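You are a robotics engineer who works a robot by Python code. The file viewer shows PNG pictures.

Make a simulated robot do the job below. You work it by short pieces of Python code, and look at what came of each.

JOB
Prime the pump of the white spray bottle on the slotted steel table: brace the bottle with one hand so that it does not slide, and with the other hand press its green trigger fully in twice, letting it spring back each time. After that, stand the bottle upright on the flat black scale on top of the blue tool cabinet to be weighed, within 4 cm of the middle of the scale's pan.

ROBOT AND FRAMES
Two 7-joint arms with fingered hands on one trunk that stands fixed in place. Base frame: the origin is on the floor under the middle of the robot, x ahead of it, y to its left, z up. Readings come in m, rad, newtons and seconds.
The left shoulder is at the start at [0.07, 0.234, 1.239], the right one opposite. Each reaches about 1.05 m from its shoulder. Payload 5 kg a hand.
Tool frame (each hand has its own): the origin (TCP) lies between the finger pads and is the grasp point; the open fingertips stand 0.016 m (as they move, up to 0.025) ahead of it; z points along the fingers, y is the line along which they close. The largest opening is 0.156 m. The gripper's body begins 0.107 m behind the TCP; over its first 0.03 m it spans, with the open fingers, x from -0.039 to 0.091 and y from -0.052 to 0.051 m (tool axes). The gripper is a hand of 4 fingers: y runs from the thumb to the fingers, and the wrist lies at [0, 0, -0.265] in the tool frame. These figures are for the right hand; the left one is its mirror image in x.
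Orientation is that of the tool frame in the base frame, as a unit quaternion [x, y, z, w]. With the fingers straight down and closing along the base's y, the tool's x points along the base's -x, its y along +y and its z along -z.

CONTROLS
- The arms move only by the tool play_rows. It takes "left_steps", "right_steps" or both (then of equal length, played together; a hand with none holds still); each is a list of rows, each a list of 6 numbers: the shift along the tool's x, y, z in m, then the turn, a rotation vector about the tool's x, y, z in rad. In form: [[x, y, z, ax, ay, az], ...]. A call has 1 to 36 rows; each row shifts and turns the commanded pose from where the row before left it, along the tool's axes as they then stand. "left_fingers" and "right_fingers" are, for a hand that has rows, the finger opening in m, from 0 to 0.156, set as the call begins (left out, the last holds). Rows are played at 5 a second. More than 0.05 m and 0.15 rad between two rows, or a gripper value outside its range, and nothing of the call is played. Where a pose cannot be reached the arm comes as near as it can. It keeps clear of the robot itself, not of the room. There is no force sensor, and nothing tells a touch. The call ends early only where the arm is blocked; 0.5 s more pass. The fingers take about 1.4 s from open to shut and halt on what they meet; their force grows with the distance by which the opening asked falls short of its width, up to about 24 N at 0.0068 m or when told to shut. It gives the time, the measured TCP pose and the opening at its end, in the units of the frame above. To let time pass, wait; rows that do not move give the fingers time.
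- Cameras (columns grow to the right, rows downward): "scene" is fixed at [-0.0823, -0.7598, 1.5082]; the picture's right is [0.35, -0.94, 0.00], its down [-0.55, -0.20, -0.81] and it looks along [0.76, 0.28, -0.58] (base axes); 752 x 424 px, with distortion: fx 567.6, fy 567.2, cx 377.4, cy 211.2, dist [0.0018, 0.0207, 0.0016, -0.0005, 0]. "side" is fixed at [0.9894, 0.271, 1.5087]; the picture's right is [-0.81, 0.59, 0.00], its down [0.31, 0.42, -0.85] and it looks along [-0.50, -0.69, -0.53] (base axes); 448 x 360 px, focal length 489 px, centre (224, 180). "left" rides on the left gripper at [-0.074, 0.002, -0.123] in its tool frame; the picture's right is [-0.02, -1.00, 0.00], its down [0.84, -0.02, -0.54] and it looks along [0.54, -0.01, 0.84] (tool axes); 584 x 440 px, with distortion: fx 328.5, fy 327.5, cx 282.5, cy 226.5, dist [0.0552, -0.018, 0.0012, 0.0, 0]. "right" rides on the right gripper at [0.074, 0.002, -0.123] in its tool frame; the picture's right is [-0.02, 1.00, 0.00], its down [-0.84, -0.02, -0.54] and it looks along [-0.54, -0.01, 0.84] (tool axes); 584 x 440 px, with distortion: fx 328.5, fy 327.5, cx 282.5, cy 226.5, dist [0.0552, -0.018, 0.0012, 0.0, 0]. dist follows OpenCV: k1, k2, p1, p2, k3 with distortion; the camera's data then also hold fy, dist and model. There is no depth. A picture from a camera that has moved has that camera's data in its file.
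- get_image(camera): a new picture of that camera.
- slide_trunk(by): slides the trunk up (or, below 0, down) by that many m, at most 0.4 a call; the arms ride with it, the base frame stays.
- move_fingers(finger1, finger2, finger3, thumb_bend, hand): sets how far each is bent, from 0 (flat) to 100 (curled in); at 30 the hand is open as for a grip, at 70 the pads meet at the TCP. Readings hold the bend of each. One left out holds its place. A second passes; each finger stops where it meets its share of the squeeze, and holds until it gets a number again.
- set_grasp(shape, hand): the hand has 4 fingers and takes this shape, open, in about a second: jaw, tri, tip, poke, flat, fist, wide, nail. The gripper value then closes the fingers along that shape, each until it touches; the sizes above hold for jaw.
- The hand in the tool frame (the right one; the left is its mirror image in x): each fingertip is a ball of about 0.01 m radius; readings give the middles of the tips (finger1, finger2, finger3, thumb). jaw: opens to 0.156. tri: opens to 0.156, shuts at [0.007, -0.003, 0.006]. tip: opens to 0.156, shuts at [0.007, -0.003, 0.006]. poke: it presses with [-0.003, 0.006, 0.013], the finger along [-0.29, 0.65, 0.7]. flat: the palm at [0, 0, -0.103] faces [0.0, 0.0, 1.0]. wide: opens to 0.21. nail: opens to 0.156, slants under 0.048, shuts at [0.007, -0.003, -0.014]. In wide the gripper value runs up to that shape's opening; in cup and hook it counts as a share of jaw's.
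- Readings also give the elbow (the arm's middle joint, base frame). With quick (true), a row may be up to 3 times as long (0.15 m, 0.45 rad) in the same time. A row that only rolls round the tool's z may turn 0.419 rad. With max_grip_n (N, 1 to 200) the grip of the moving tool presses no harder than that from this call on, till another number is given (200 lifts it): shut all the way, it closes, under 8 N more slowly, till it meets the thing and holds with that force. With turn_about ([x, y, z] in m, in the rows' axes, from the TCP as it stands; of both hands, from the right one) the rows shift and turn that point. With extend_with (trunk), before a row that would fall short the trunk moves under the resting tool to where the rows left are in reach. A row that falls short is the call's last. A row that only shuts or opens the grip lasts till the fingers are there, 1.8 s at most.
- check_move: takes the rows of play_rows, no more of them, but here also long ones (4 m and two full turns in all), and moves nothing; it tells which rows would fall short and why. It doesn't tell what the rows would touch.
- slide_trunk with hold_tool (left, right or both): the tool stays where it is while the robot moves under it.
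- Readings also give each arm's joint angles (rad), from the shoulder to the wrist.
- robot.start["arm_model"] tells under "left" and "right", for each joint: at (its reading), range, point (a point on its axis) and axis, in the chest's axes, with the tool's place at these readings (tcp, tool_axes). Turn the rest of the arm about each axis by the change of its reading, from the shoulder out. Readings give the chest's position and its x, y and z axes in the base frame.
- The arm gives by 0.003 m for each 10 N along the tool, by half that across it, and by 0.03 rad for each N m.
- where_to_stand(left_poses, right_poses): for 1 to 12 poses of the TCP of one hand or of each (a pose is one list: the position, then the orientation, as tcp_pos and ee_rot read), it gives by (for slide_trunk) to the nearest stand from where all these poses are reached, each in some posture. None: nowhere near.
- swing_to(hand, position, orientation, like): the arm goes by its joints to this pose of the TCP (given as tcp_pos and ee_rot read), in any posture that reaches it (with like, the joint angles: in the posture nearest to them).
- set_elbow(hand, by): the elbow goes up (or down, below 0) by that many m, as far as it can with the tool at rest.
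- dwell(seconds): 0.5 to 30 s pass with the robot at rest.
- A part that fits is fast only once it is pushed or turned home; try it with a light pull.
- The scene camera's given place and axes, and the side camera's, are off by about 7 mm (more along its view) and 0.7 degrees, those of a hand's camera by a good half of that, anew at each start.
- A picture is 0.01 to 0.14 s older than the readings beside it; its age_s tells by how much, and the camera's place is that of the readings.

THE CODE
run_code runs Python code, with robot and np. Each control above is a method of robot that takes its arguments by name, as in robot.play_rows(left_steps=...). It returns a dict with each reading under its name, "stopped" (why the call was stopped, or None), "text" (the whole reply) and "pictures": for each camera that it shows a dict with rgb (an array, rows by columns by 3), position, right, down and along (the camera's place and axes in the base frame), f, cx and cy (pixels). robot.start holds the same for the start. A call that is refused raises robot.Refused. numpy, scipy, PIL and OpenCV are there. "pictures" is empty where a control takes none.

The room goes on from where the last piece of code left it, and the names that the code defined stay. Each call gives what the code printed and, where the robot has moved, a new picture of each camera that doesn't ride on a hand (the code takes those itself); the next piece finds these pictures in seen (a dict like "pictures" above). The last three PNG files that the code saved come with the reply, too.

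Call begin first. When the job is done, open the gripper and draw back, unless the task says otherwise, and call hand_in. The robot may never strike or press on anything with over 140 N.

Request:
begin()

```text
The code runs in /workdir/runs/start0.
time_s: 0.0
left_tcp_pos: [0.5982, 0.0137, 1.1815]
left_ee_rot: [0.0, 1.0, 0.0, -0.001]
left_finger_gap: 0.1561
left_shape: jaw
left_bend: [30.0, 30.0, 30.0, 30.0]
left_fingertips: [[-0.0227, 0.0883, 0.005], [0.0219, 0.0876, 0.0063], [0.0214, -0.088, 0.0057], [-0.0213, -0.0881, 0.0066]]
left_joint angles: [1.621, 0.41, -1.154, 1.36, -1.62, 2.007, -0.621]
left_elbow: [0.4013, 0.3459, 1.271]
right_tcp_pos: [0.5271, -0.5195, 1.1699]
right_ee_rot: [0.0, 1.0, 0.0, 0.001]
right_finger_gap: 0.1557
right_shape: jaw
right_bend: [30.0, 30.0, 30.0, 30.0]
right_fingertips: [[0.0219, 0.0865, 0.0062], [-0.0225, 0.0882, 0.0065], [-0.0223, -0.0864, 0.0057], [0.0218, -0.0874, 0.0056]]
right_joint angles: [-0.016, 2.033, 0.052, 1.517, -1.11, 1.625, 1.546]
right_elbow: [0.1042, -0.5461, 1.3947]
trunk travel left (down, up): [-0.625, 0.315]
chest position: [0.0006, 0.0003, 1.2395]
chest axes: [[1.0, 0.0002, -0.0002], [-0.0002, 1.0, 0.0002], [0.0002, -0.0002, 1.0]]
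at 0 s; pictures: scene, side
```

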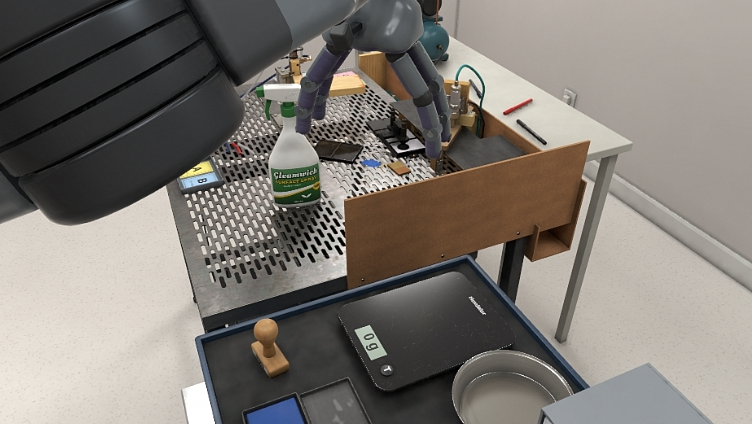

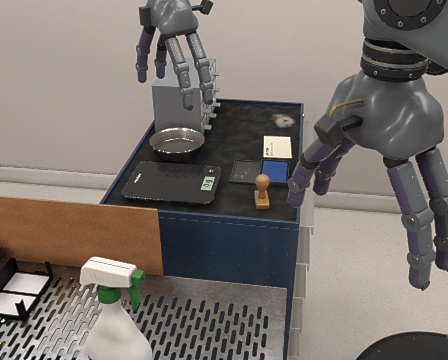

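```python
import numpy as np, cv2, json
from PIL import Image
print(robot.start.keys())
print(json.dumps(robot.start['arm_model'],default=str))
P={}
for c in ['scene','side','left','right']:
    r=robot.get_image(camera=c)
    p=r['pictures'][c]; P[c]=p
    print(c,{k:v for k,v in p.items() if k!='rgb'})
Image.fromarray(P['left']['rgb']).resize((1168,880),Image.LANCZOS).save('l.png')
Image.fromarray(P['right']['rgb']).resize((1168,880),Image.LANCZOS).save('r.png')
Image.fromarray(P['scene']['rgb']).resize((1504,848),Image.LANCZOS).save('s.png')
```

```text
dict_keys(['stopped', 'text', 'time_s', 'left_tcp_pos', 'left_ee_rot', 'left_finger_gap', 'left_shape', 'left_bend', 'left_fingertips', 'left_joint angles', 'left_elbow', 'right_tcp_pos', 'right_ee_rot', 'right_finger_gap', 'right_shape', 'right_bend', 'right_fingertips', 'right_joint angles', 'right_elbow', 'trunk travel left (down, up)', 'chest position', 'chest axes', 'pictures', 'arm_model'])
{"left": {"at": [1.62124, 0.40963, -1.15419, 1.35891, -1.61897, 2.0073, -0.62221], "range": [[-1.15192, 2.96706], [-0.40143, 2.56563], [-2.56563, 2.56563], [0.03491, 2.51327], [-2.86234, 2.86234], [-2.00713, 2.00713], [-3.00197, 3.00197]], "point": [[0.0698, 0.1572, 0.0001], [0.0698, 0.2338, 0.0], [0.1664, 0.2758, 0.0049], [0.403, 0.3463, 0.0302], [0.5015, 0.2653, 0.086], [0.5982, 0.0142, 0.2075], [0.5982, 0.0142, 0.1525]], "axis": [[0.0, -1.0, 0.0002], [-0.0506, 0.0002, 0.9987], [-0.9161, -0.3983, -0.0463], [0.2072, -0.3714, -0.9051], [-0.5283, 0.7362, -0.423], [0.8124, 0.5831, 0.0], [-0.0002, 0.0003, 1.0]], "slides": [false, false, false, false, false, false, false], "tcp": [0.5982, 0.0141, -0.0571], "tool_axes": [[-1.0, -0.0003, -0.0002], [-0.0003, 1.0, -0.0003], [0.0002, -0.0003, -1.0]]}, "right": {"at": [-0.01606, 2.03261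, 0.05271, 1.51704, -1.1109, 1.62577, 1.54601], "range": [[-1.15192, 2.96706], [-0.40143, 2.56563], [-2.56563, 2.56563], [0.03491, 2.51327], [-2.86234, 2.86234], [-2.00713, 2.00713], [-3.00197, 3.00197]], "point": [[0.0698, -0.1567, 0.0001], [0.0698, -0.2333, 0.0001], [0.0705, -0.3277, 0.0471], [0.1051, -0.5471, 0.1578], [0.2385, -0.5799, 0.1798], [0.5271, -0.5191, 0.1957], [0.5271, -0.5191, 0.1407]], "axis": [[0.0, -1.0, 0.0002], [-0.9999, 0.0, 0.0158], [0.0071, -0.8951, 0.4458], [-0.0386, 0.4452, 0.8946], [0.9982, -0.0247, 0.0553], [0.0248, 0.9997, -0.0002], [0.0004, -0.0002, -1.0]], "slides": [false, false, false, false, false, false, false], "tcp": [0.5272, -0.5192, -0.0689], "tool_axes": [[-1.0, 0.0, -0.0004], [0.0, 1.0, -0.0002], [0.0004, -0.0002, -1.0]]}}
scene {'position': array([-0.0823, -0.7598,  1.5082]), 'right': array([ 0.3484, -0.9374,  0.    ]), 'down': array([-0.5463, -0.203 , -0.8126]), 'along': array([ 0.7617,  0.2831, -0.5828]), 'f': 567.6, 'cx': 377.4, 'cy': 211.2, 'fy': 567.2, 'dist': array([ 0.0018,  0.0207,  0.0016, -0.0005,  0.    ]), 'model': 'radial', 'age_s': 0.044}
side {'position': array([0.9894, 0.271 , 1.5087]), 'right': array([-0.8061,  0.5918,  0.    ]), 'down': array([ 0.3108,  0.4233, -0.851 ]), 'along': array([-0.5037, -0.686 , -0.5251]), 'f': 488.9, 'cx': 224.0, 'cy': 180.0, 'age_s': 0.031}
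left {'position': array([0.6712, 0.0154, 1.3049]), 'right': array([ 2.470e-02, -9.997e-01, -1.000e-04]), 'down': array([-0.8391, -0.0208,  0.5435]), 'along': array([-0.5433, -0.0134, -0.8394]), 'f': 328.5, 'cx': 282.5, 'cy': 226.5, 'fy': 327.5, 'dist': array([ 0.0552, -0.018 ,  0.0012,  0.    ,  0.    ]), 'model': 'radial', 'age_s': 0.049}
right {'position': array([ 0.4532, -0.517 ,  1.2928]), 'right': array([ 0.0224,  0.9997, -0.001 ]), 'down': array([ 0.8379, -0.0182,  0.5456]), 'along': array([ 0.5455, -0.0131, -0.838 ]), 'f': 328.5, 'cx': 282.5, 'cy': 226.5, 'fy': 327.5, 'dist': array([ 0.0552, -0.018 ,  0.0012,  0.    ,  0.    ]), 'model': 'radial', 'age_s': 0.056}
at 0 s; pictures: l.png, r.png, s.png
```

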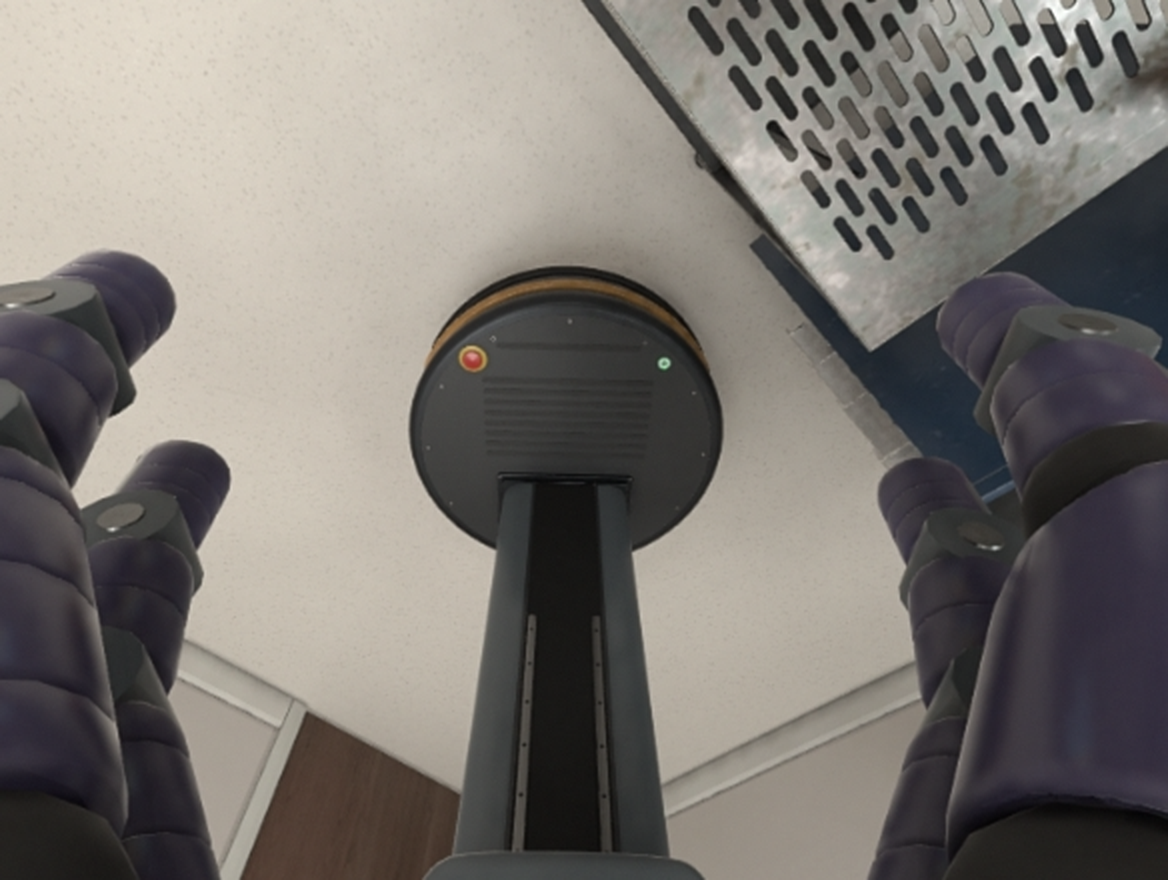

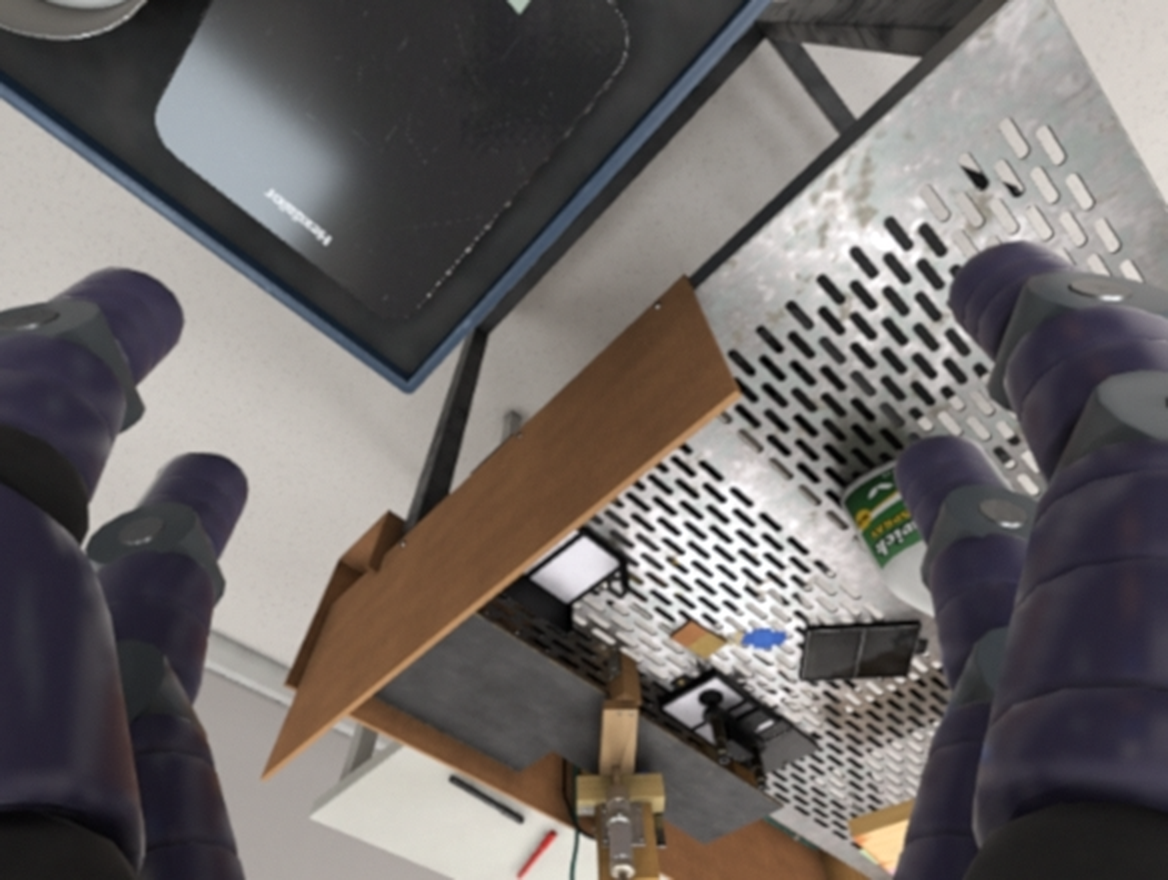

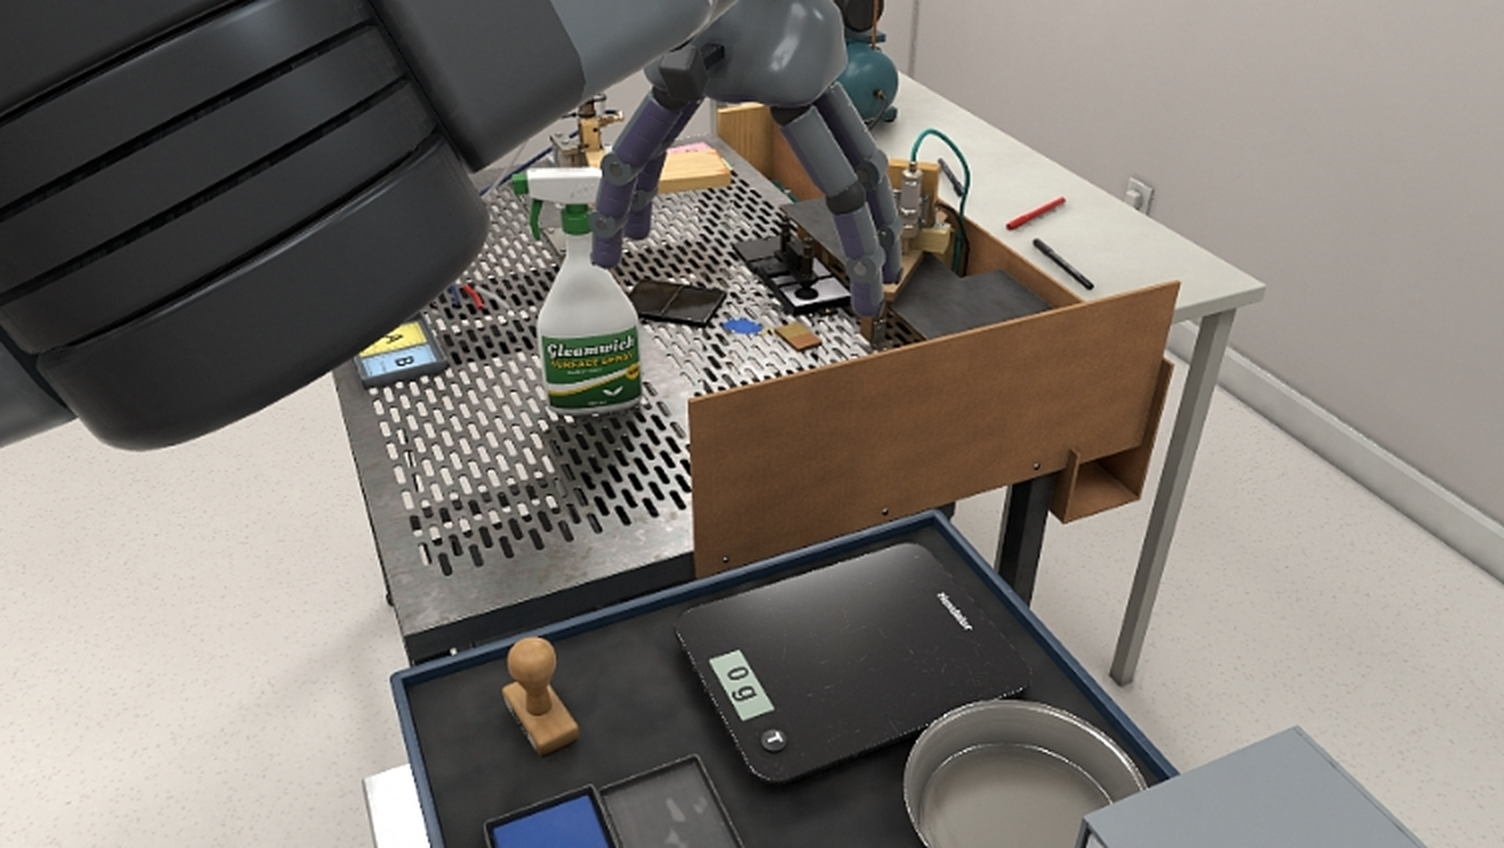

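```python
from scipy.spatial.transform import Rotation as Rot
from PIL import ImageDraw
np.set_printoptions(precision=4,suppress=True)
def K(p): return np.array([[p['f'],0,p['cx']],[0,p.get('fy',p['f']),p['cy']],[0,0,1.]])
def D(p): return np.array(p.get('dist',np.zeros(5)),float)
def Rc(p): return np.array([p['right'],p['down'],p['along']],float)
def ray(p,u,v):
    xy=cv2.undistortPoints(np.array([[[u,v]]],float),K(p),D(p))[0,0]
    d=Rc(p).T@np.array([xy[0],xy[1],1]); return np.array(p['position'],float),d/np.linalg.norm(d)
def proj(p,X):
    X=np.atleast_2d(np.array(X,float)); c=(X-np.array(p['position']))@Rc(p).T
    return cv2.projectPoints(c,np.zeros(3),np.zeros(3),K(p),D(p))[0][:,0]
def tri(*obs):
    A=np.zeros((3,3));b=np.zeros(3);rs=[]
    for p,u,v in obs:
        o,d=ray(p,u,v);M=np.eye(3)-np.outer(d,d);A+=M;b+=M@o;rs.append((o,M))
    X=np.linalg.solve(A,b)
    return X,np.array([np.linalg.norm(M@(X-o)) for o,M in rs])
def onz(p,u,v,z):
    o,d=ray(p,u,v);return o+d*(z-o[2])/d[2]
def zoom(p,box,s,name,grid=20,pts=None):
    x0,y0,x1,y1=box
    im=Image.fromarray(p['rgb']).crop(box).resize((int((x1-x0)*s),int((y1-y0)*s)),Image.BICUBIC)
    d=ImageDraw.Draw(im)
    if grid:
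        for x in range((x0//grid+1)*grid,x1,grid):
            X=(x+.5-x0)*s; d.line([X,0,X,8],fill=(255,0,0)); d.text((X+2,8),str(x),fill=(255,0,0))
            for y in range((y0//grid+1)*grid,y1,grid):
                Y=(y+.5-y0)*s; d.ellipse([X-1,Y-1,X+1,Y+1],fill=(255,0,0))
        for y in range((y0//grid+1)*grid,y1,grid):
            Y=(y+.5-y0)*s; d.line([0,Y,8,Y],fill=(255,0,0)); d.text((10,Y-5),str(y),fill=(255,0,0))
    if pts is not None:
        for u,v in proj(p,pts):
            X=(u+.5-x0)*s;Y=(v+.5-y0)*s; d.ellipse([X-2,Y-2,X+2,Y+2],fill=(255,0,255))
    im.save(name)
zoom(P['scene'],(230,70,350,220),7,'a.png',10)
zoom(P['side'],(60,240,180,360),8,'b.png',10)
zoom(P['side'],(90,110,320,240),5,'c.png',10)
```

```text
at 0 s; pictures: a.png, b.png, c.png
```

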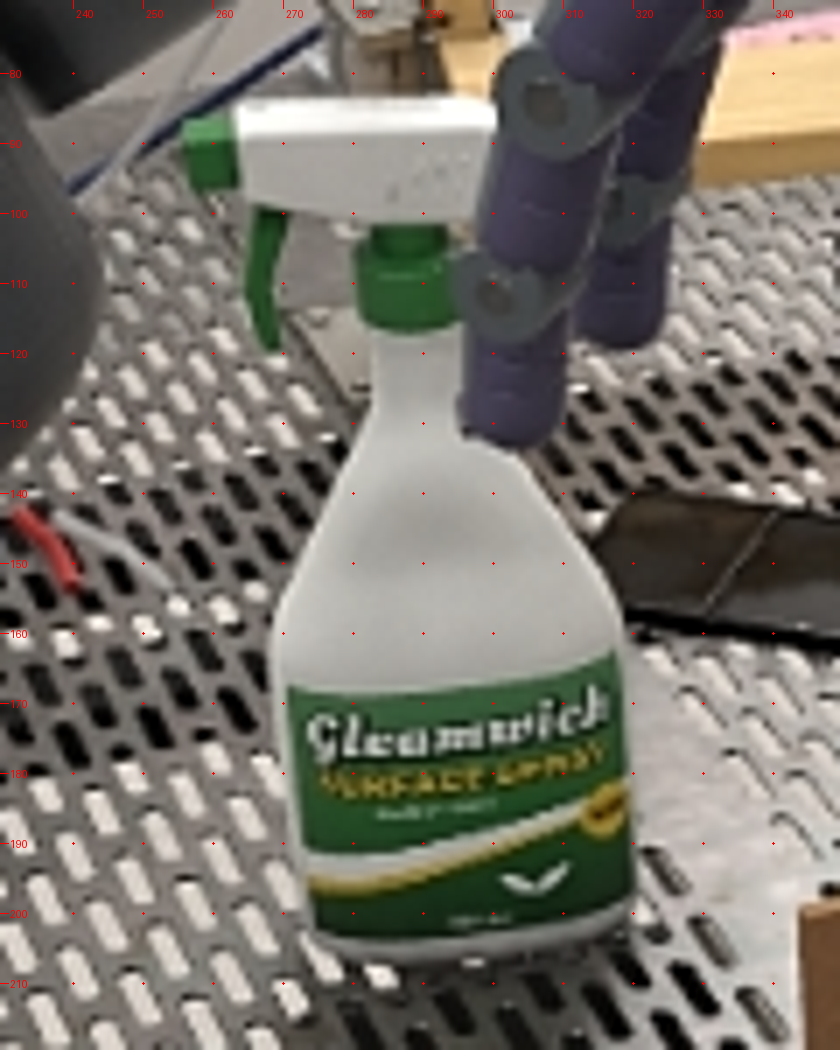

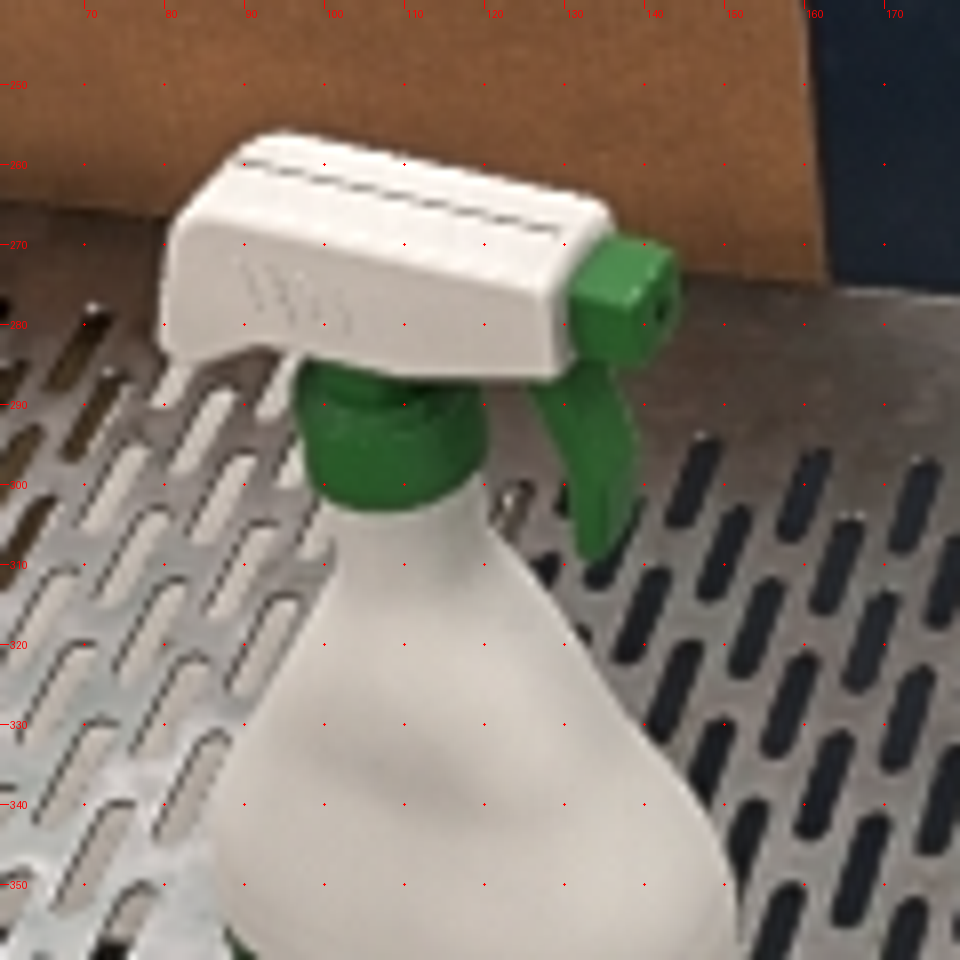

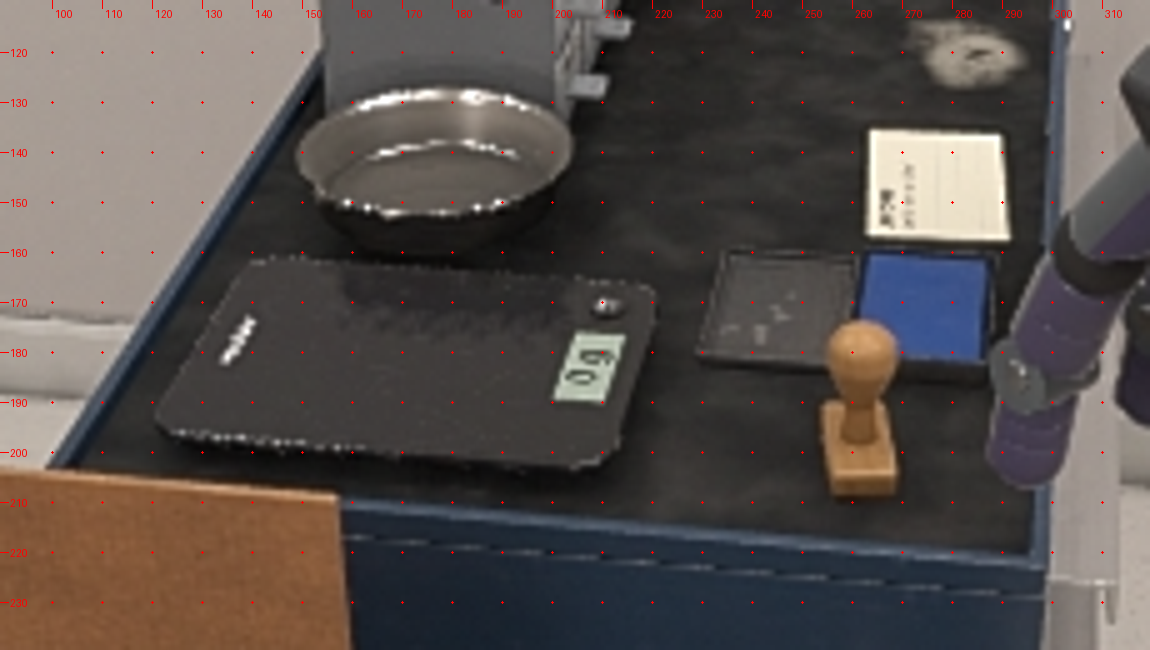

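```python
sc,sd,rr=P['scene'],P['side'],P['right']
print('trig tip',tri((sc,268,119.5),(sd,133.5,309)))
print('nozzle',tri((sc,259.5,91),(sd,138,277)))
print('collar',tri((sc,288,110),(sd,108.5,293)))
print('board top corner',tri((sc,344.5,200),(sd,157,208.5),(rr,370,196)))
print('board bot corner',tri((sc,347,276),(sd,163,275),(rr,346,141)))
print('board far top',tri((sc,589.5,141),(rr,131,388)))
print('T',tri((sc,386.5,370),(sd,210.5,170.5)))
print('disp',tri((sc,370.5,342),(sd,207.5,183)))
print('logo',tri((sc,477.5,305.5),(sd,137,177.5),(rr,149,109)))
print('stamp top',tri((sc,266,329),(sd,262,180)))
print('cab corner',tri((sc,197,338),(sd,298,222)))
print('cab corner',tri((sc,468,256),(rr,204,194)))
print('table corner',tri((sc,201,318),(P['left'],435,175)))
```

```text
trig tip (array([ 0.8038, -0.1969,  0.9968]), array([0.0009, 0.0009]))
nozzle (array([ 0.7959, -0.1892,  1.0589]), array([0.0023, 0.0023]))
collar (array([ 0.8246, -0.2312,  1.0131]), array([0.0021, 0.0021]))
board top corner (array([ 0.633 , -0.4291,  0.966 ]), array([0.0057, 0.0024, 0.0077]))
board bot corner (array([ 0.6306, -0.4289,  0.7944]), array([0.0062, 0.0043, 0.01  ]))
board far top (array([ 1.0307, -0.8078,  0.9445]), array([0.0043, 0.0043]))
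T (array([ 0.3915, -0.5982,  0.8855]), array([0.0014, 0.0014]))
disp (array([ 0.43  , -0.5586,  0.8834]), array([0.0003, 0.0003]))
logo (array([ 0.5527, -0.6838,  0.8816]), array([0.0042, 0.0012, 0.0053]))
stamp top (array([ 0.3648, -0.4335,  0.9301]), array([0.0009, 0.0009]))
cab corner (array([ 0.356 , -0.319 ,  0.8773]), array([0.0016, 0.0016]))
cab corner (array([ 0.6739, -0.6402,  0.871 ]), array([0.006, 0.006]))
table corner (array([ 0.4506, -0.242 ,  0.7973]), array([0.0003, 0.0003]))
at 0 s; pictures: none, as the robot has not moved
```

```python
from scipy.optimize import least_squares
AM=robot.start['arm_model']
S={k:v for k,v in robot.start.items()}
def upd(r):
    for k,v in r.items():
        if k not in('pictures',): S[k]=v
    if r.get('stopped'): print('STOPPED',r['stopped'])
    return r
def pose(h): return np.array(S[h+'_tcp_pos'],float),Rot.from_quat(S[h+'_ee_rot']).as_matrix()
def fk(h,q,cz=None):
    m=AM[h]; R=np.eye(3);t=np.zeros(3);pts=[]
    for i in range(7):
        p=np.array(m['point'][i]);a=np.array(m['axis'][i]);a=a/np.linalg.norm(a)
        pts.append(R@p+t)
        Ri=Rot.from_rotvec(a*(q[i]-m['at'][i])).as_matrix()
        t=t+R@(p-Ri@p);R=R@Ri
    c=np.array(S['chest position'],float)
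    if cz is not None: c[2]=cz
    return R@np.array(m['tcp'])+t+c,R@np.array(m['tool_axes']).T,np.array(pts)+c
def ik(h,p,R,q0=None,cz=None,w=0.01):
    if q0 is None:q0=np.array(S[h+'_joint angles'])
    rg=np.array(AM[h]['range']);q0=np.clip(q0,rg[:,0]+.021,rg[:,1]-.021)
    def f(q):
        pp,RR,_=fk(h,q,cz); return np.r_[(pp-p)*3,Rot.from_matrix(RR@R.T).as_rotvec(),w*(q-q0)]
    s=least_squares(f,q0,bounds=(rg[:,0]+.02,rg[:,1]-.02))
    return s.x,np.linalg.norm(s.fun[:6])
def frame(z,xh):
    z=np.array(z,float);z/=np.linalg.norm(z);x=np.array(xh,float);x=x-z*(x@z);x/=np.linalg.norm(x)
    return np.array([x,np.cross(z,x),z]).T
def side_R(h,yaw,pitch,roll=0):
    # fingers along yaw (deg), pitched down; camera on top
    a,b=np.radians([yaw,pitch]);z=np.array([np.cos(a)*np.cos(b),np.sin(a)*np.cos(b),-np.sin(b)])
    up=np.array([np.cos(a)*np.sin(b),np.sin(a)*np.sin(b),np.cos(b)])
    return frame(z,up if h=='right' else -up)@Rot.from_rotvec([0,0,np.radians(roll)]).as_matrix()
def mkrows(p0,R0,p1,R1,step=0.03,astep=0.1,n=None):
    rv=Rot.from_matrix(R0.T@R1).as_rotvec()
    if n is None:n=max(1,int(np.ceil(max(np.linalg.norm(p1-p0)/step,np.linalg.norm(rv)/astep))))
    rows=[];R=R0.copy();dR=Rot.from_rotvec(rv/n).as_matrix()
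    for i in range(n):
        rows.append([float(x) for x in np.r_[R.T@(p1-p0)/n,rv/n]]);R=R@dR
    return rows
def chk(h,p,R):
    p0,R0=pose(h);rows=mkrows(p0,R0,np.array(p,float),R,0.05,0.15)
    print(robot.check_move(**{h+'_steps':rows})['text'])
def goto(h,p,R=None,step=0.03,astep=0.1,quiet=False,**kw):
    p0,R0=pose(h);p=np.array(p,float)
    if R is None:R=R0
    rows=mkrows(p0,R0,p,R,step,astep)
    for i in range(0,len(rows),36):
        r=upd(robot.play_rows(**{h+'_steps':rows[i:i+36]},**kw))
        if r['stopped']:break
    p1,R1=pose(h)
    if not quiet:print(h,'at',p1,'err',p1-p,'ang %.3f'%np.linalg.norm(Rot.from_matrix(R1.T@R).as_rotvec()),'gap',S[h+'_finger_gap'],'q',S[h+'_joint angles'],'elb',S[h+'_elbow'],'chest',S['chest position'][2])
    return r
def pic(c):
    r=robot.get_image(camera=c);return r['pictures'][c]
def quat(R): return [float(x) for x in Rot.from_matrix(R).as_quat()]
B=np.array([0.825,-0.231,0.80])
rng=np.random.default_rng(0)
def sols(h,p,R,cz=None,n=25):
    rg=np.array(AM[h]['range']);out=[]
    for i in range(n):
        q,e=ik(h,np.array(p,float),R,rng.uniform(rg[:,0],rg[:,1]),cz,w=0.001)
        if e<0.005: out.append((np.min(np.minimum(q-rg[:,0],rg[:,1]-q)),q,fk(h,q,cz)[2][3]))
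    out.sort(key=lambda x:-x[0])
    for o in out[:8]: print('  m %.2f'%o[0],o[1].round(2),o[2].round(2))
print('L view');RL=side_R('left',-50,10);pL=np.array([0.69,-0.05,1.08]);chk('left',pL,RL);sols('left',pL,RL)
print('R view');RR=side_R('right',35,10);pR=np.array([0.69,-0.33,1.08]);chk('right',pR,RR);sols('right',pR,RR)
```

```text
L view
every row is in reach
left fingertips at the last pose, as now bent (base frame): [[0.764, -0.001, 1.101], [0.759, 0.005, 1.058], [0.624, -0.108, 1.058], [0.629, -0.114, 1.101]]
  m 0.65 [ 0.77  0.84 -0.91  1.86 -1.85  0.32 -1.77] [0.26 0.48 1.07]
  m 0.65 [ 0.67  0.79 -0.8   1.86 -1.86  0.38 -1.84] [0.25 0.47 1.05]
  m 0.65 [ 0.6   0.74 -0.72  1.86 -1.88  0.43 -1.88] [0.25 0.45 1.03]
  m 0.65 [ 0.35  0.44 -0.38  1.87 -1.99  0.69 -2.1 ] [0.21 0.37 0.95]
  m 0.64 [ 1.27  0.95 -1.44  1.87 -2.09  0.13 -1.24] [0.29 0.5  1.18]
  m 0.63 [ 0.26  0.23 -0.24  1.87 -2.08  0.84 -2.23] [0.19 0.31 0.92]
  m 0.38 [ 0.25  0.27 -0.45  2.14  0.72 -0.83  1.34] [0.18 0.32 0.92]
  m 0.36 [ 0.17 -0.04 -0.3   2.13  0.67 -1.04  1.1 ] [0.16 0.21 0.9 ]
R view
every row is in reach
right fingertips at the last pose, as now bent (base frame): [[0.748, -0.396, 1.101], [0.742, -0.4, 1.057], [0.642, -0.258, 1.057], [0.648, -0.253, 1.1]]
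  m 0.43 [ 1.19  1.66 -1.58  2.09  0.71  0.23  2.22] [ 0.07 -0.59  1.24]
  m 0.42 [ 1.03  1.66 -1.43  2.09  0.76  0.23  2.18] [ 0.07 -0.59  1.24]
  m 0.41 [ 0.83  1.67 -1.23  2.1   0.82  0.24  2.13] [ 0.08 -0.59  1.25]
  m 0.40 [ 0.21  0.1   0.6   1.81 -1.93  1.36 -2.61] [ 0.17 -0.29  0.91]
  m 0.38 [ 1.8   1.66 -2.19  2.06  0.5   0.23  2.39] [ 0.07 -0.59  1.22]
  m 0.37 [-0.01  0.45  0.36  2.14  1.32 -1.03  0.97] [ 0.1  -0.4   0.93]
  m 0.37 [-0.24  2.1  -0.32  2.14  1.52  0.58  1.75] [ 0.14 -0.54  1.4 ]
  m 0.33 [ 0.31 -0.06  0.71  1.82 -2.07  1.5  -2.67] [ 0.2  -0.23  0.91]
at 0 s; pictures: scene, side
```

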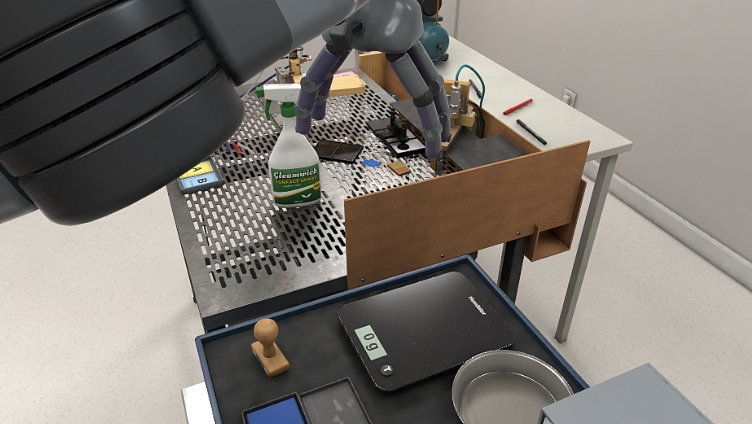

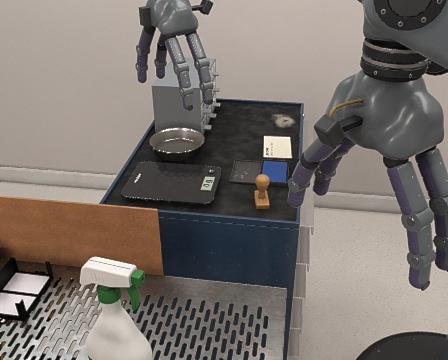

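```python
goto('left',[0.69,-0.04,1.11],side_R('left',-53,5))
L1=pic('left')
Image.fromarray(L1['rgb']).resize((1168,880),Image.LANCZOS).save('l.png')
goto('right',[0.40,-0.60,1.20])
R1=pic('right')
zoom(R1,(0,0,584,440),2,'r.png',20)
```

```text
left at [ 0.6914 -0.0384  1.1115] err [0.0014 0.0016 0.0015] ang 0.007 gap 0.1561 q [0.836, 0.906, -1.047, 1.847, -1.295, 0.157, -2.285] elb [0.2583, 0.4926, 1.0899] chest 1.2391
right at [ 0.4002 -0.5993  1.2007] err [0.0002 0.0007 0.0007] ang 0.002 gap 0.1557 q [0.71, 2.087, -0.562, 1.63, -1.166, 1.747, 1.354] elb [-0.0124, -0.5489, 1.3775] chest 1.24
at 6 s; pictures: scene, side, l.png, r.png
```

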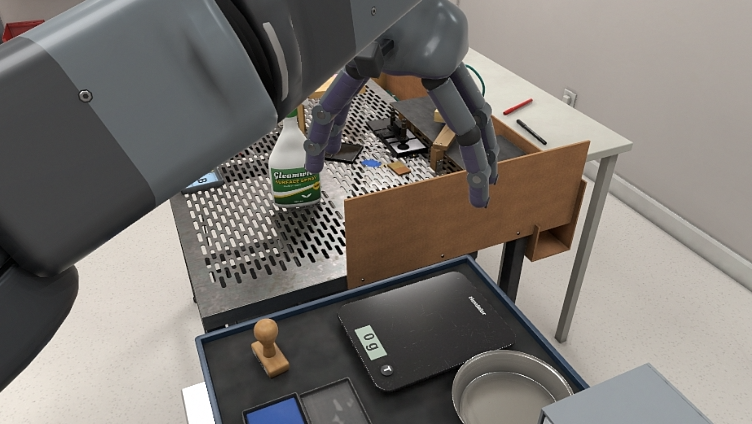

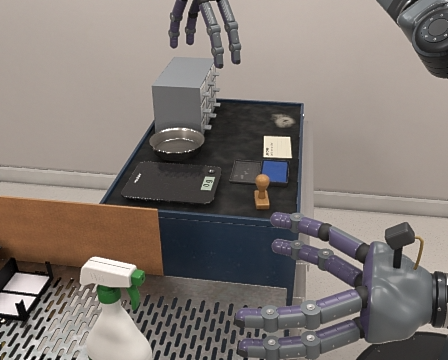

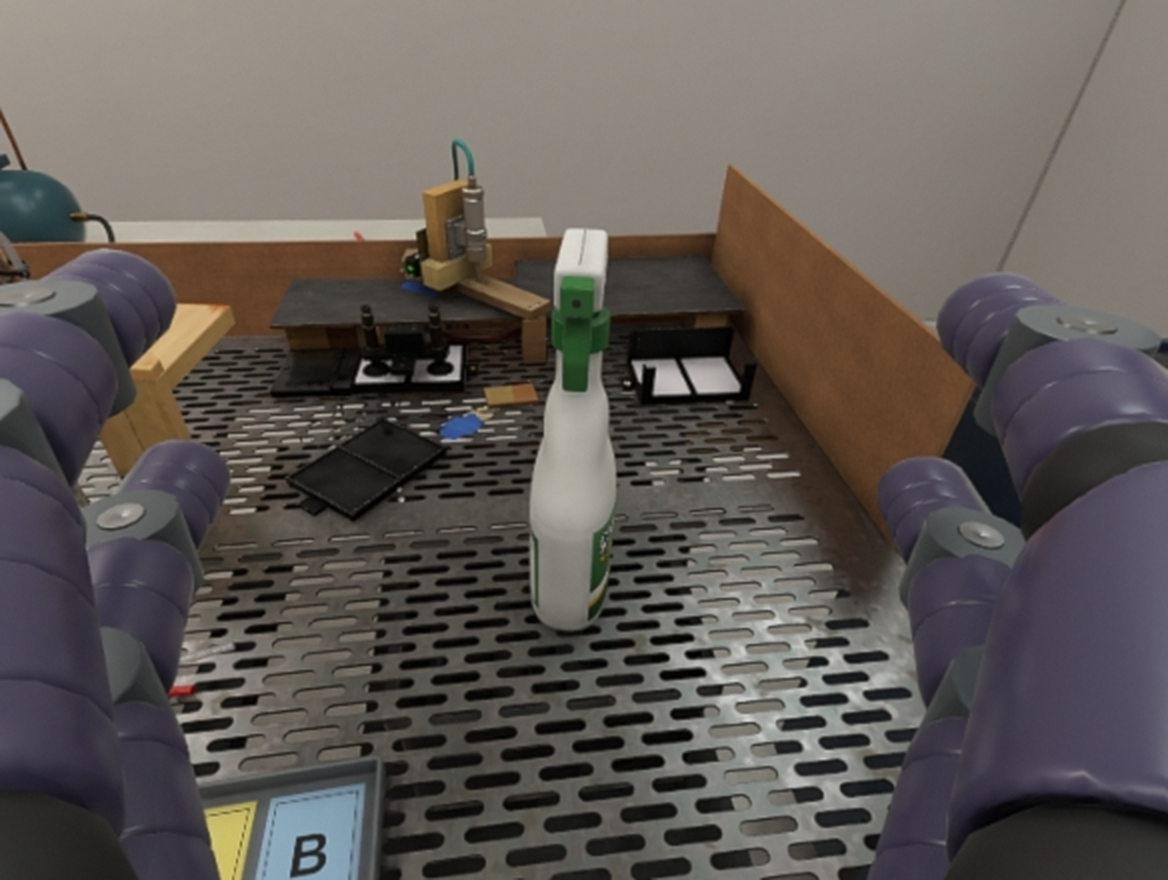

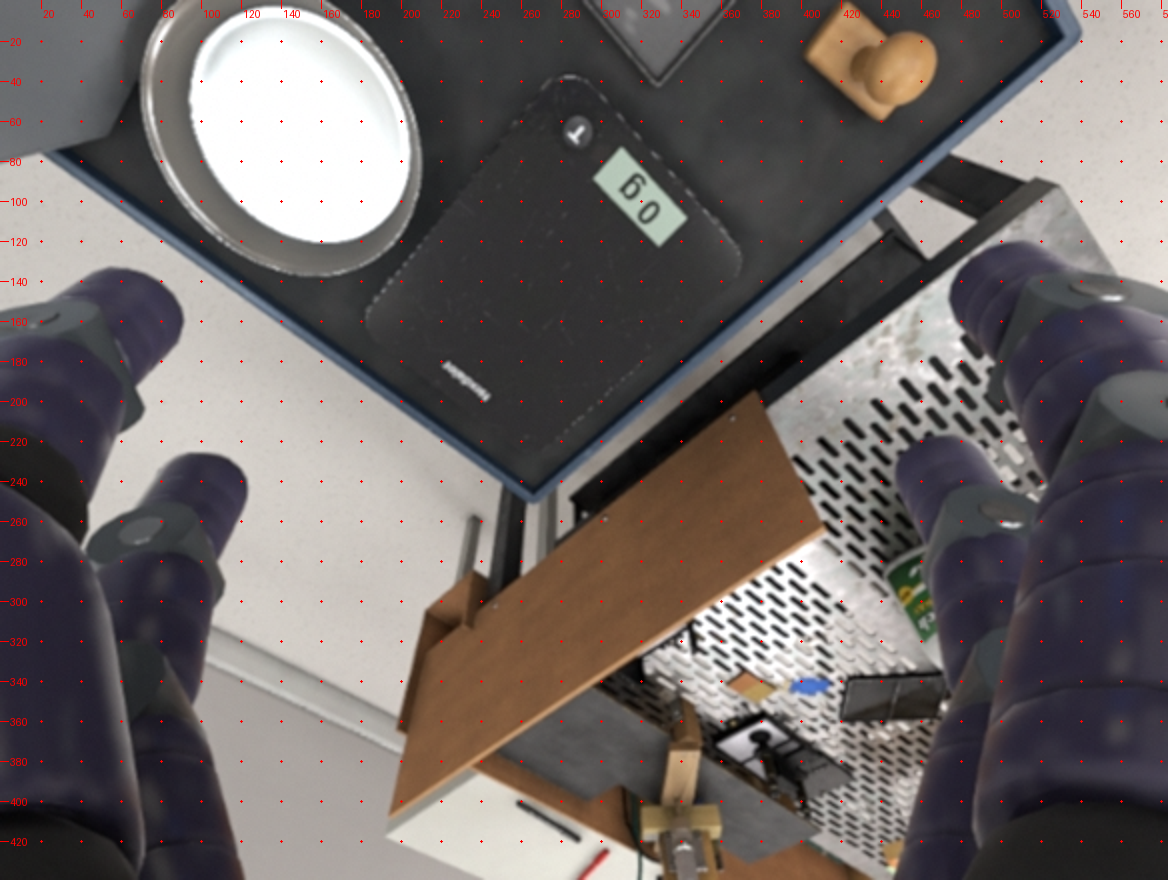

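```python
print('T',tri((sc,386.5,370),(sd,210.5,170.5),(R1,288,65.5)))
print('disp',tri((sc,370.5,342),(sd,207.5,183),(R1,319.5,97.5)))
print('logo',tri((sc,477.5,305.5),(sd,137,177.5),(rr,149,109),(R1,232.5,190)))
print('logo rr',tri((rr,149,109),(R1,232.5,190)))
cs=np.array([onz(R1,u,v,0.883) for u,v in [(282,32),(375,130),(261,238),(178,161)]]);print(cs,cs.mean(0))
print('box top',tri((sc,649,363),(sd,153,88)), tri((sc,541,409),(sd,201,90)))
print('board top',tri((sc,344.5,200),(sd,157,208.5),(R1,412,264)))
RR=side_R('right',35,5);pR=np.array([0.66,-0.345,1.13]);chk('right',pR,RR)
p0,R0=pose('right');q=np.array(S['right_joint angles'])
rv=Rot.from_matrix(R0.T@RR).as_rotvec();print(rv)
for t in np.linspace(0,1,11):
    q,e=ik('right',p0+(pR-p0)*t,R0@Rot.from_rotvec(rv*t).as_matrix(),q);pts=fk('right',q)[2]
    print(q.round(2),'%.3f'%e,pts[3].round(2),pts[5].round(2))
```

```text
T (array([ 0.3875, -0.5969,  0.8858]), array([0.0022, 0.0054, 0.0072]))
disp (array([ 0.4255, -0.5576,  0.8835]), array([0.0041, 0.0042, 0.0077]))
logo (array([ 0.5516, -0.6825,  0.8811]), array([0.0059, 0.0029, 0.0035, 0.0053]))
logo rr (array([ 0.5486, -0.6794,  0.8798]), array([0.0009, 0.0009]))
[[ 0.3473 -0.5997  0.883 ]
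 [ 0.4618 -0.4783  0.883 ]
 [ 0.6349 -0.6409  0.883 ]
 [ 0.4993 -0.7496  0.883 ]] [ 0.4858 -0.6171  0.883 ]
box top (array([ 0.3891, -0.8885,  1.0182]), array([0.0072, 0.0072])) (array([ 0.2935, -0.7893,  1.0188]), array([0.0044, 0.0044]))
board top (array([ 0.6328, -0.4296,  0.9654]), array([0.0055, 0.0023, 0.0077]))
every row is in reach
right fingertips at the last pose, as now bent (base frame): [[0.716, -0.412, 1.15], [0.713, -0.415, 1.106], [0.613, -0.272, 1.106], [0.616, -0.27, 1.15]]
[-1.7774  0.5599  1.9449]
[ 0.71  2.09 -0.56  1.63 -1.17  1.75  1.36] 0.000 [-0.01 -0.55  1.38] [ 0.4  -0.6   1.47]
[ 0.57  1.99 -0.46  1.52 -1.05  1.8   1.57] 0.000 [ 0.02 -0.56  1.36] [ 0.44 -0.62  1.45]
[ 0.45  1.9  -0.37  1.43 -0.93  1.82  1.78] 0.000 [ 0.05 -0.57  1.35] [ 0.46 -0.64  1.43]
[ 0.38  1.82 -0.34  1.38 -0.81  1.79  1.99] 0.000 [ 0.07 -0.58  1.32] [ 0.48 -0.66  1.4 ]
[ 0.39  1.77 -0.4   1.38 -0.66  1.7   2.18] 0.000 [ 0.07 -0.58  1.31] [ 0.49 -0.67  1.37]
[ 0.44  1.79 -0.55  1.44 -0.47  1.54  2.32] 0.000 [ 0.07 -0.58  1.31] [ 0.49 -0.67  1.33]
[ 0.48  1.82 -0.71  1.54 -0.26  1.34  2.41] 0.000 [ 0.06 -0.58  1.31] [ 0.48 -0.66  1.29]
[ 0.52  1.86 -0.85  1.68 -0.05  1.12  2.46] 0.000 [ 0.05 -0.58  1.32] [ 0.47 -0.64  1.25]
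[ 0.58  1.87 -0.97  1.84  0.16  0.88  2.48] 0.000 [ 0.04 -0.58  1.32] [ 0.46 -0.6   1.21]
[ 0.67  1.85 -1.09  2.01  0.42  0.63  2.41] 0.000 [ 0.04 -0.58  1.3 ] [ 0.45 -0.56  1.18]
[ 0.87  1.8  -1.24  2.19  0.92  0.34  2.09] 0.000 [ 0.04 -0.58  1.28] [ 0.44 -0.5   1.15]
at 6 s; pictures: scene, side
```

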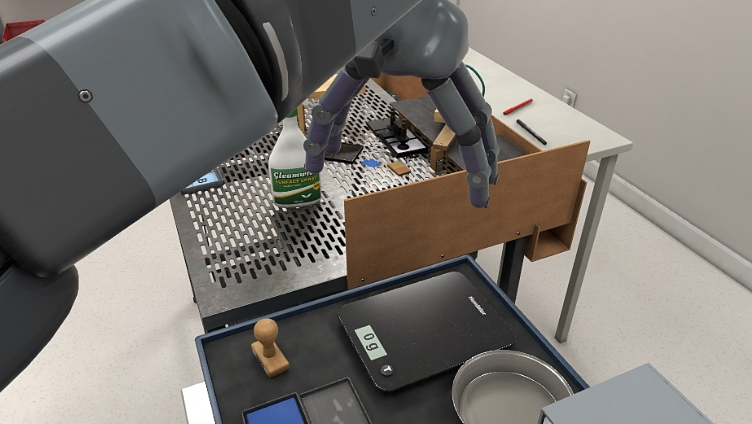

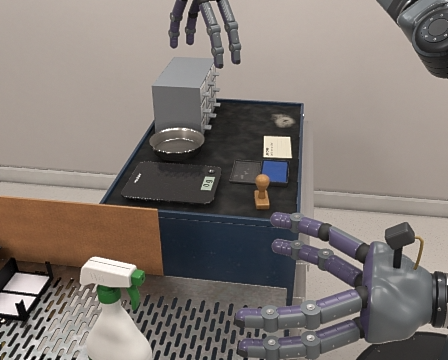

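```python
goto('right',pR,RR)
R2=pic('right')
zoom(R2,(0,0,584,440),2,'r.png',20)
zoom(L1,(230,100,350,330),4,'l.png',10)
```

```text
right at [ 0.6613 -0.3464  1.1273] err [ 0.0013 -0.0014 -0.0027] ang 0.004 gap 0.1557 q [0.885, 1.796, -1.264, 2.18, 0.897, 0.342, 2.108] elb [0.0381, -0.5829, 1.2757] chest 1.2379
at 12 s; pictures: scene, side, r.png, l.png
```

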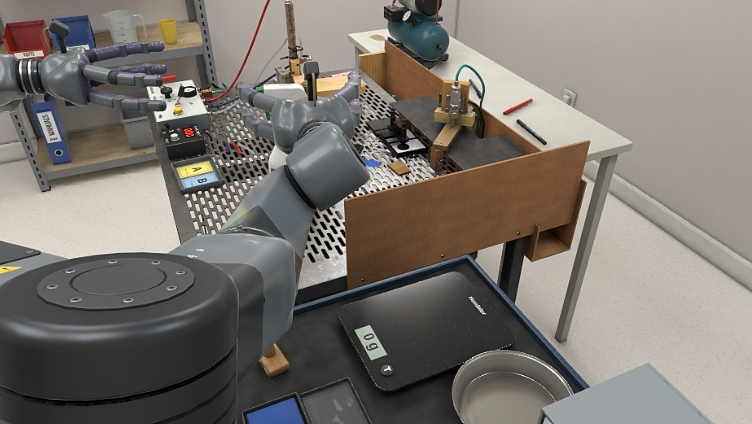

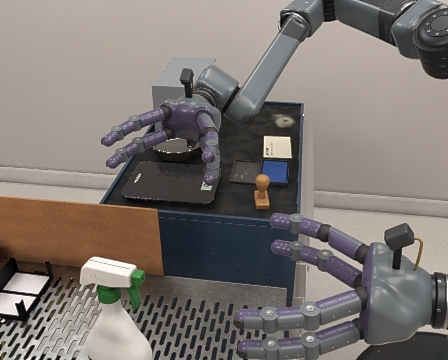

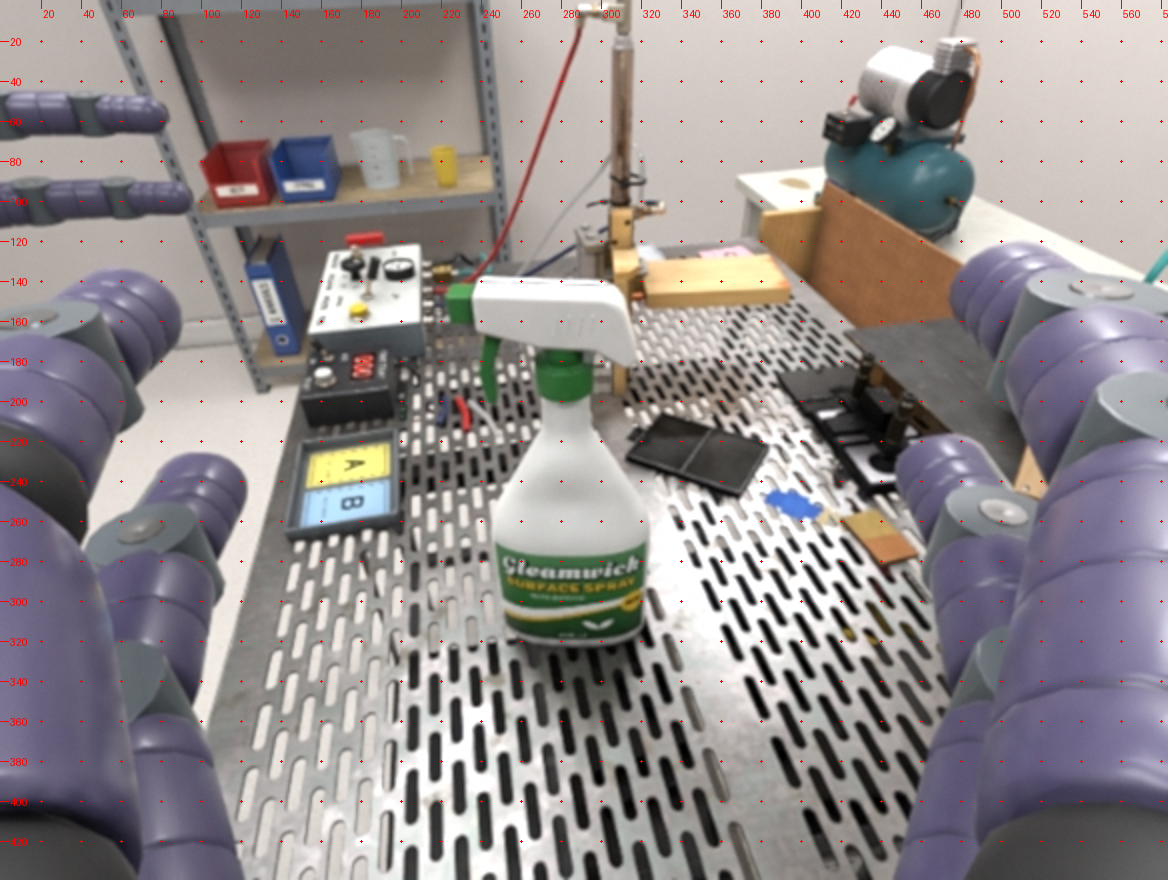

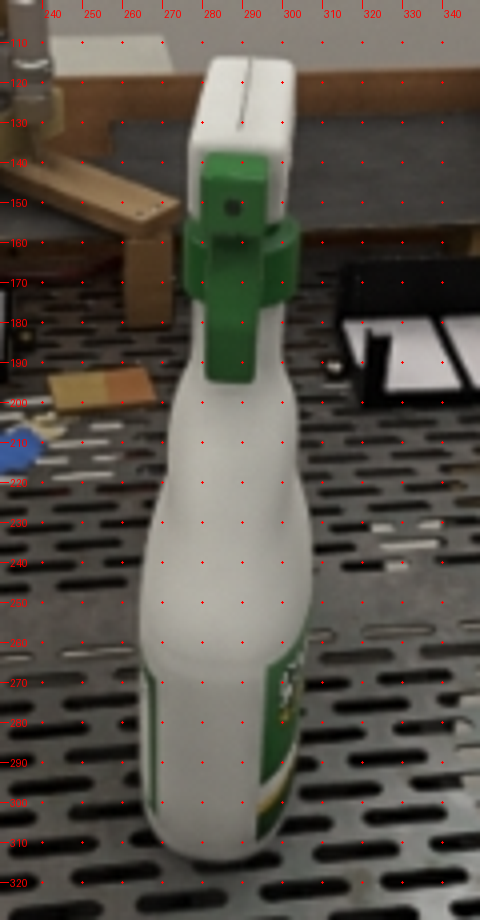

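```python
zoom(R2,(210,125,340,255),8,'r.png',10)
print('trig tip',tri((L1,286.8,194.5),(R2,245.5,200)))
print('trig tip all',tri((L1,286.8,194.5),(R2,245.5,200),(sc,268,119.5),(sd,133.5,309)))
print('nozzle hole',tri((L1,287.5,151),(sd,142,278.3)),tri((L1,287.5,151),(R2,223.5,151)))
print('collar',tri((L1,290,164),(R2,281.5,187)))
print('seam front',tri((L1,289.5,131.5),(sd,129.5,268.3)),'back',tri((L1,292,114.5),(sd,89,259.5)))
```

```text
trig tip (array([ 0.7992, -0.1925,  1.0014]), array([0.0011, 0.0011]))
trig tip all (array([ 0.8023, -0.195 ,  0.9987]), array([0.0018, 0.0044, 0.0034, 0.0017]))
nozzle hole (array([ 0.7915, -0.1818,  1.0579]), array([0.0004, 0.0004])) (array([ 0.79  , -0.1777,  1.0615]), array([0.002, 0.002]))
collar (array([ 0.822 , -0.2277,  1.0176]), array([0.002, 0.002]))
seam front (array([ 0.8009, -0.1967,  1.0698]), array([0.0003, 0.0003])) back (array([ 0.8358, -0.2497,  1.0648]), array([0.0011, 0.0011]))
at 12 s; pictures: r.png
```

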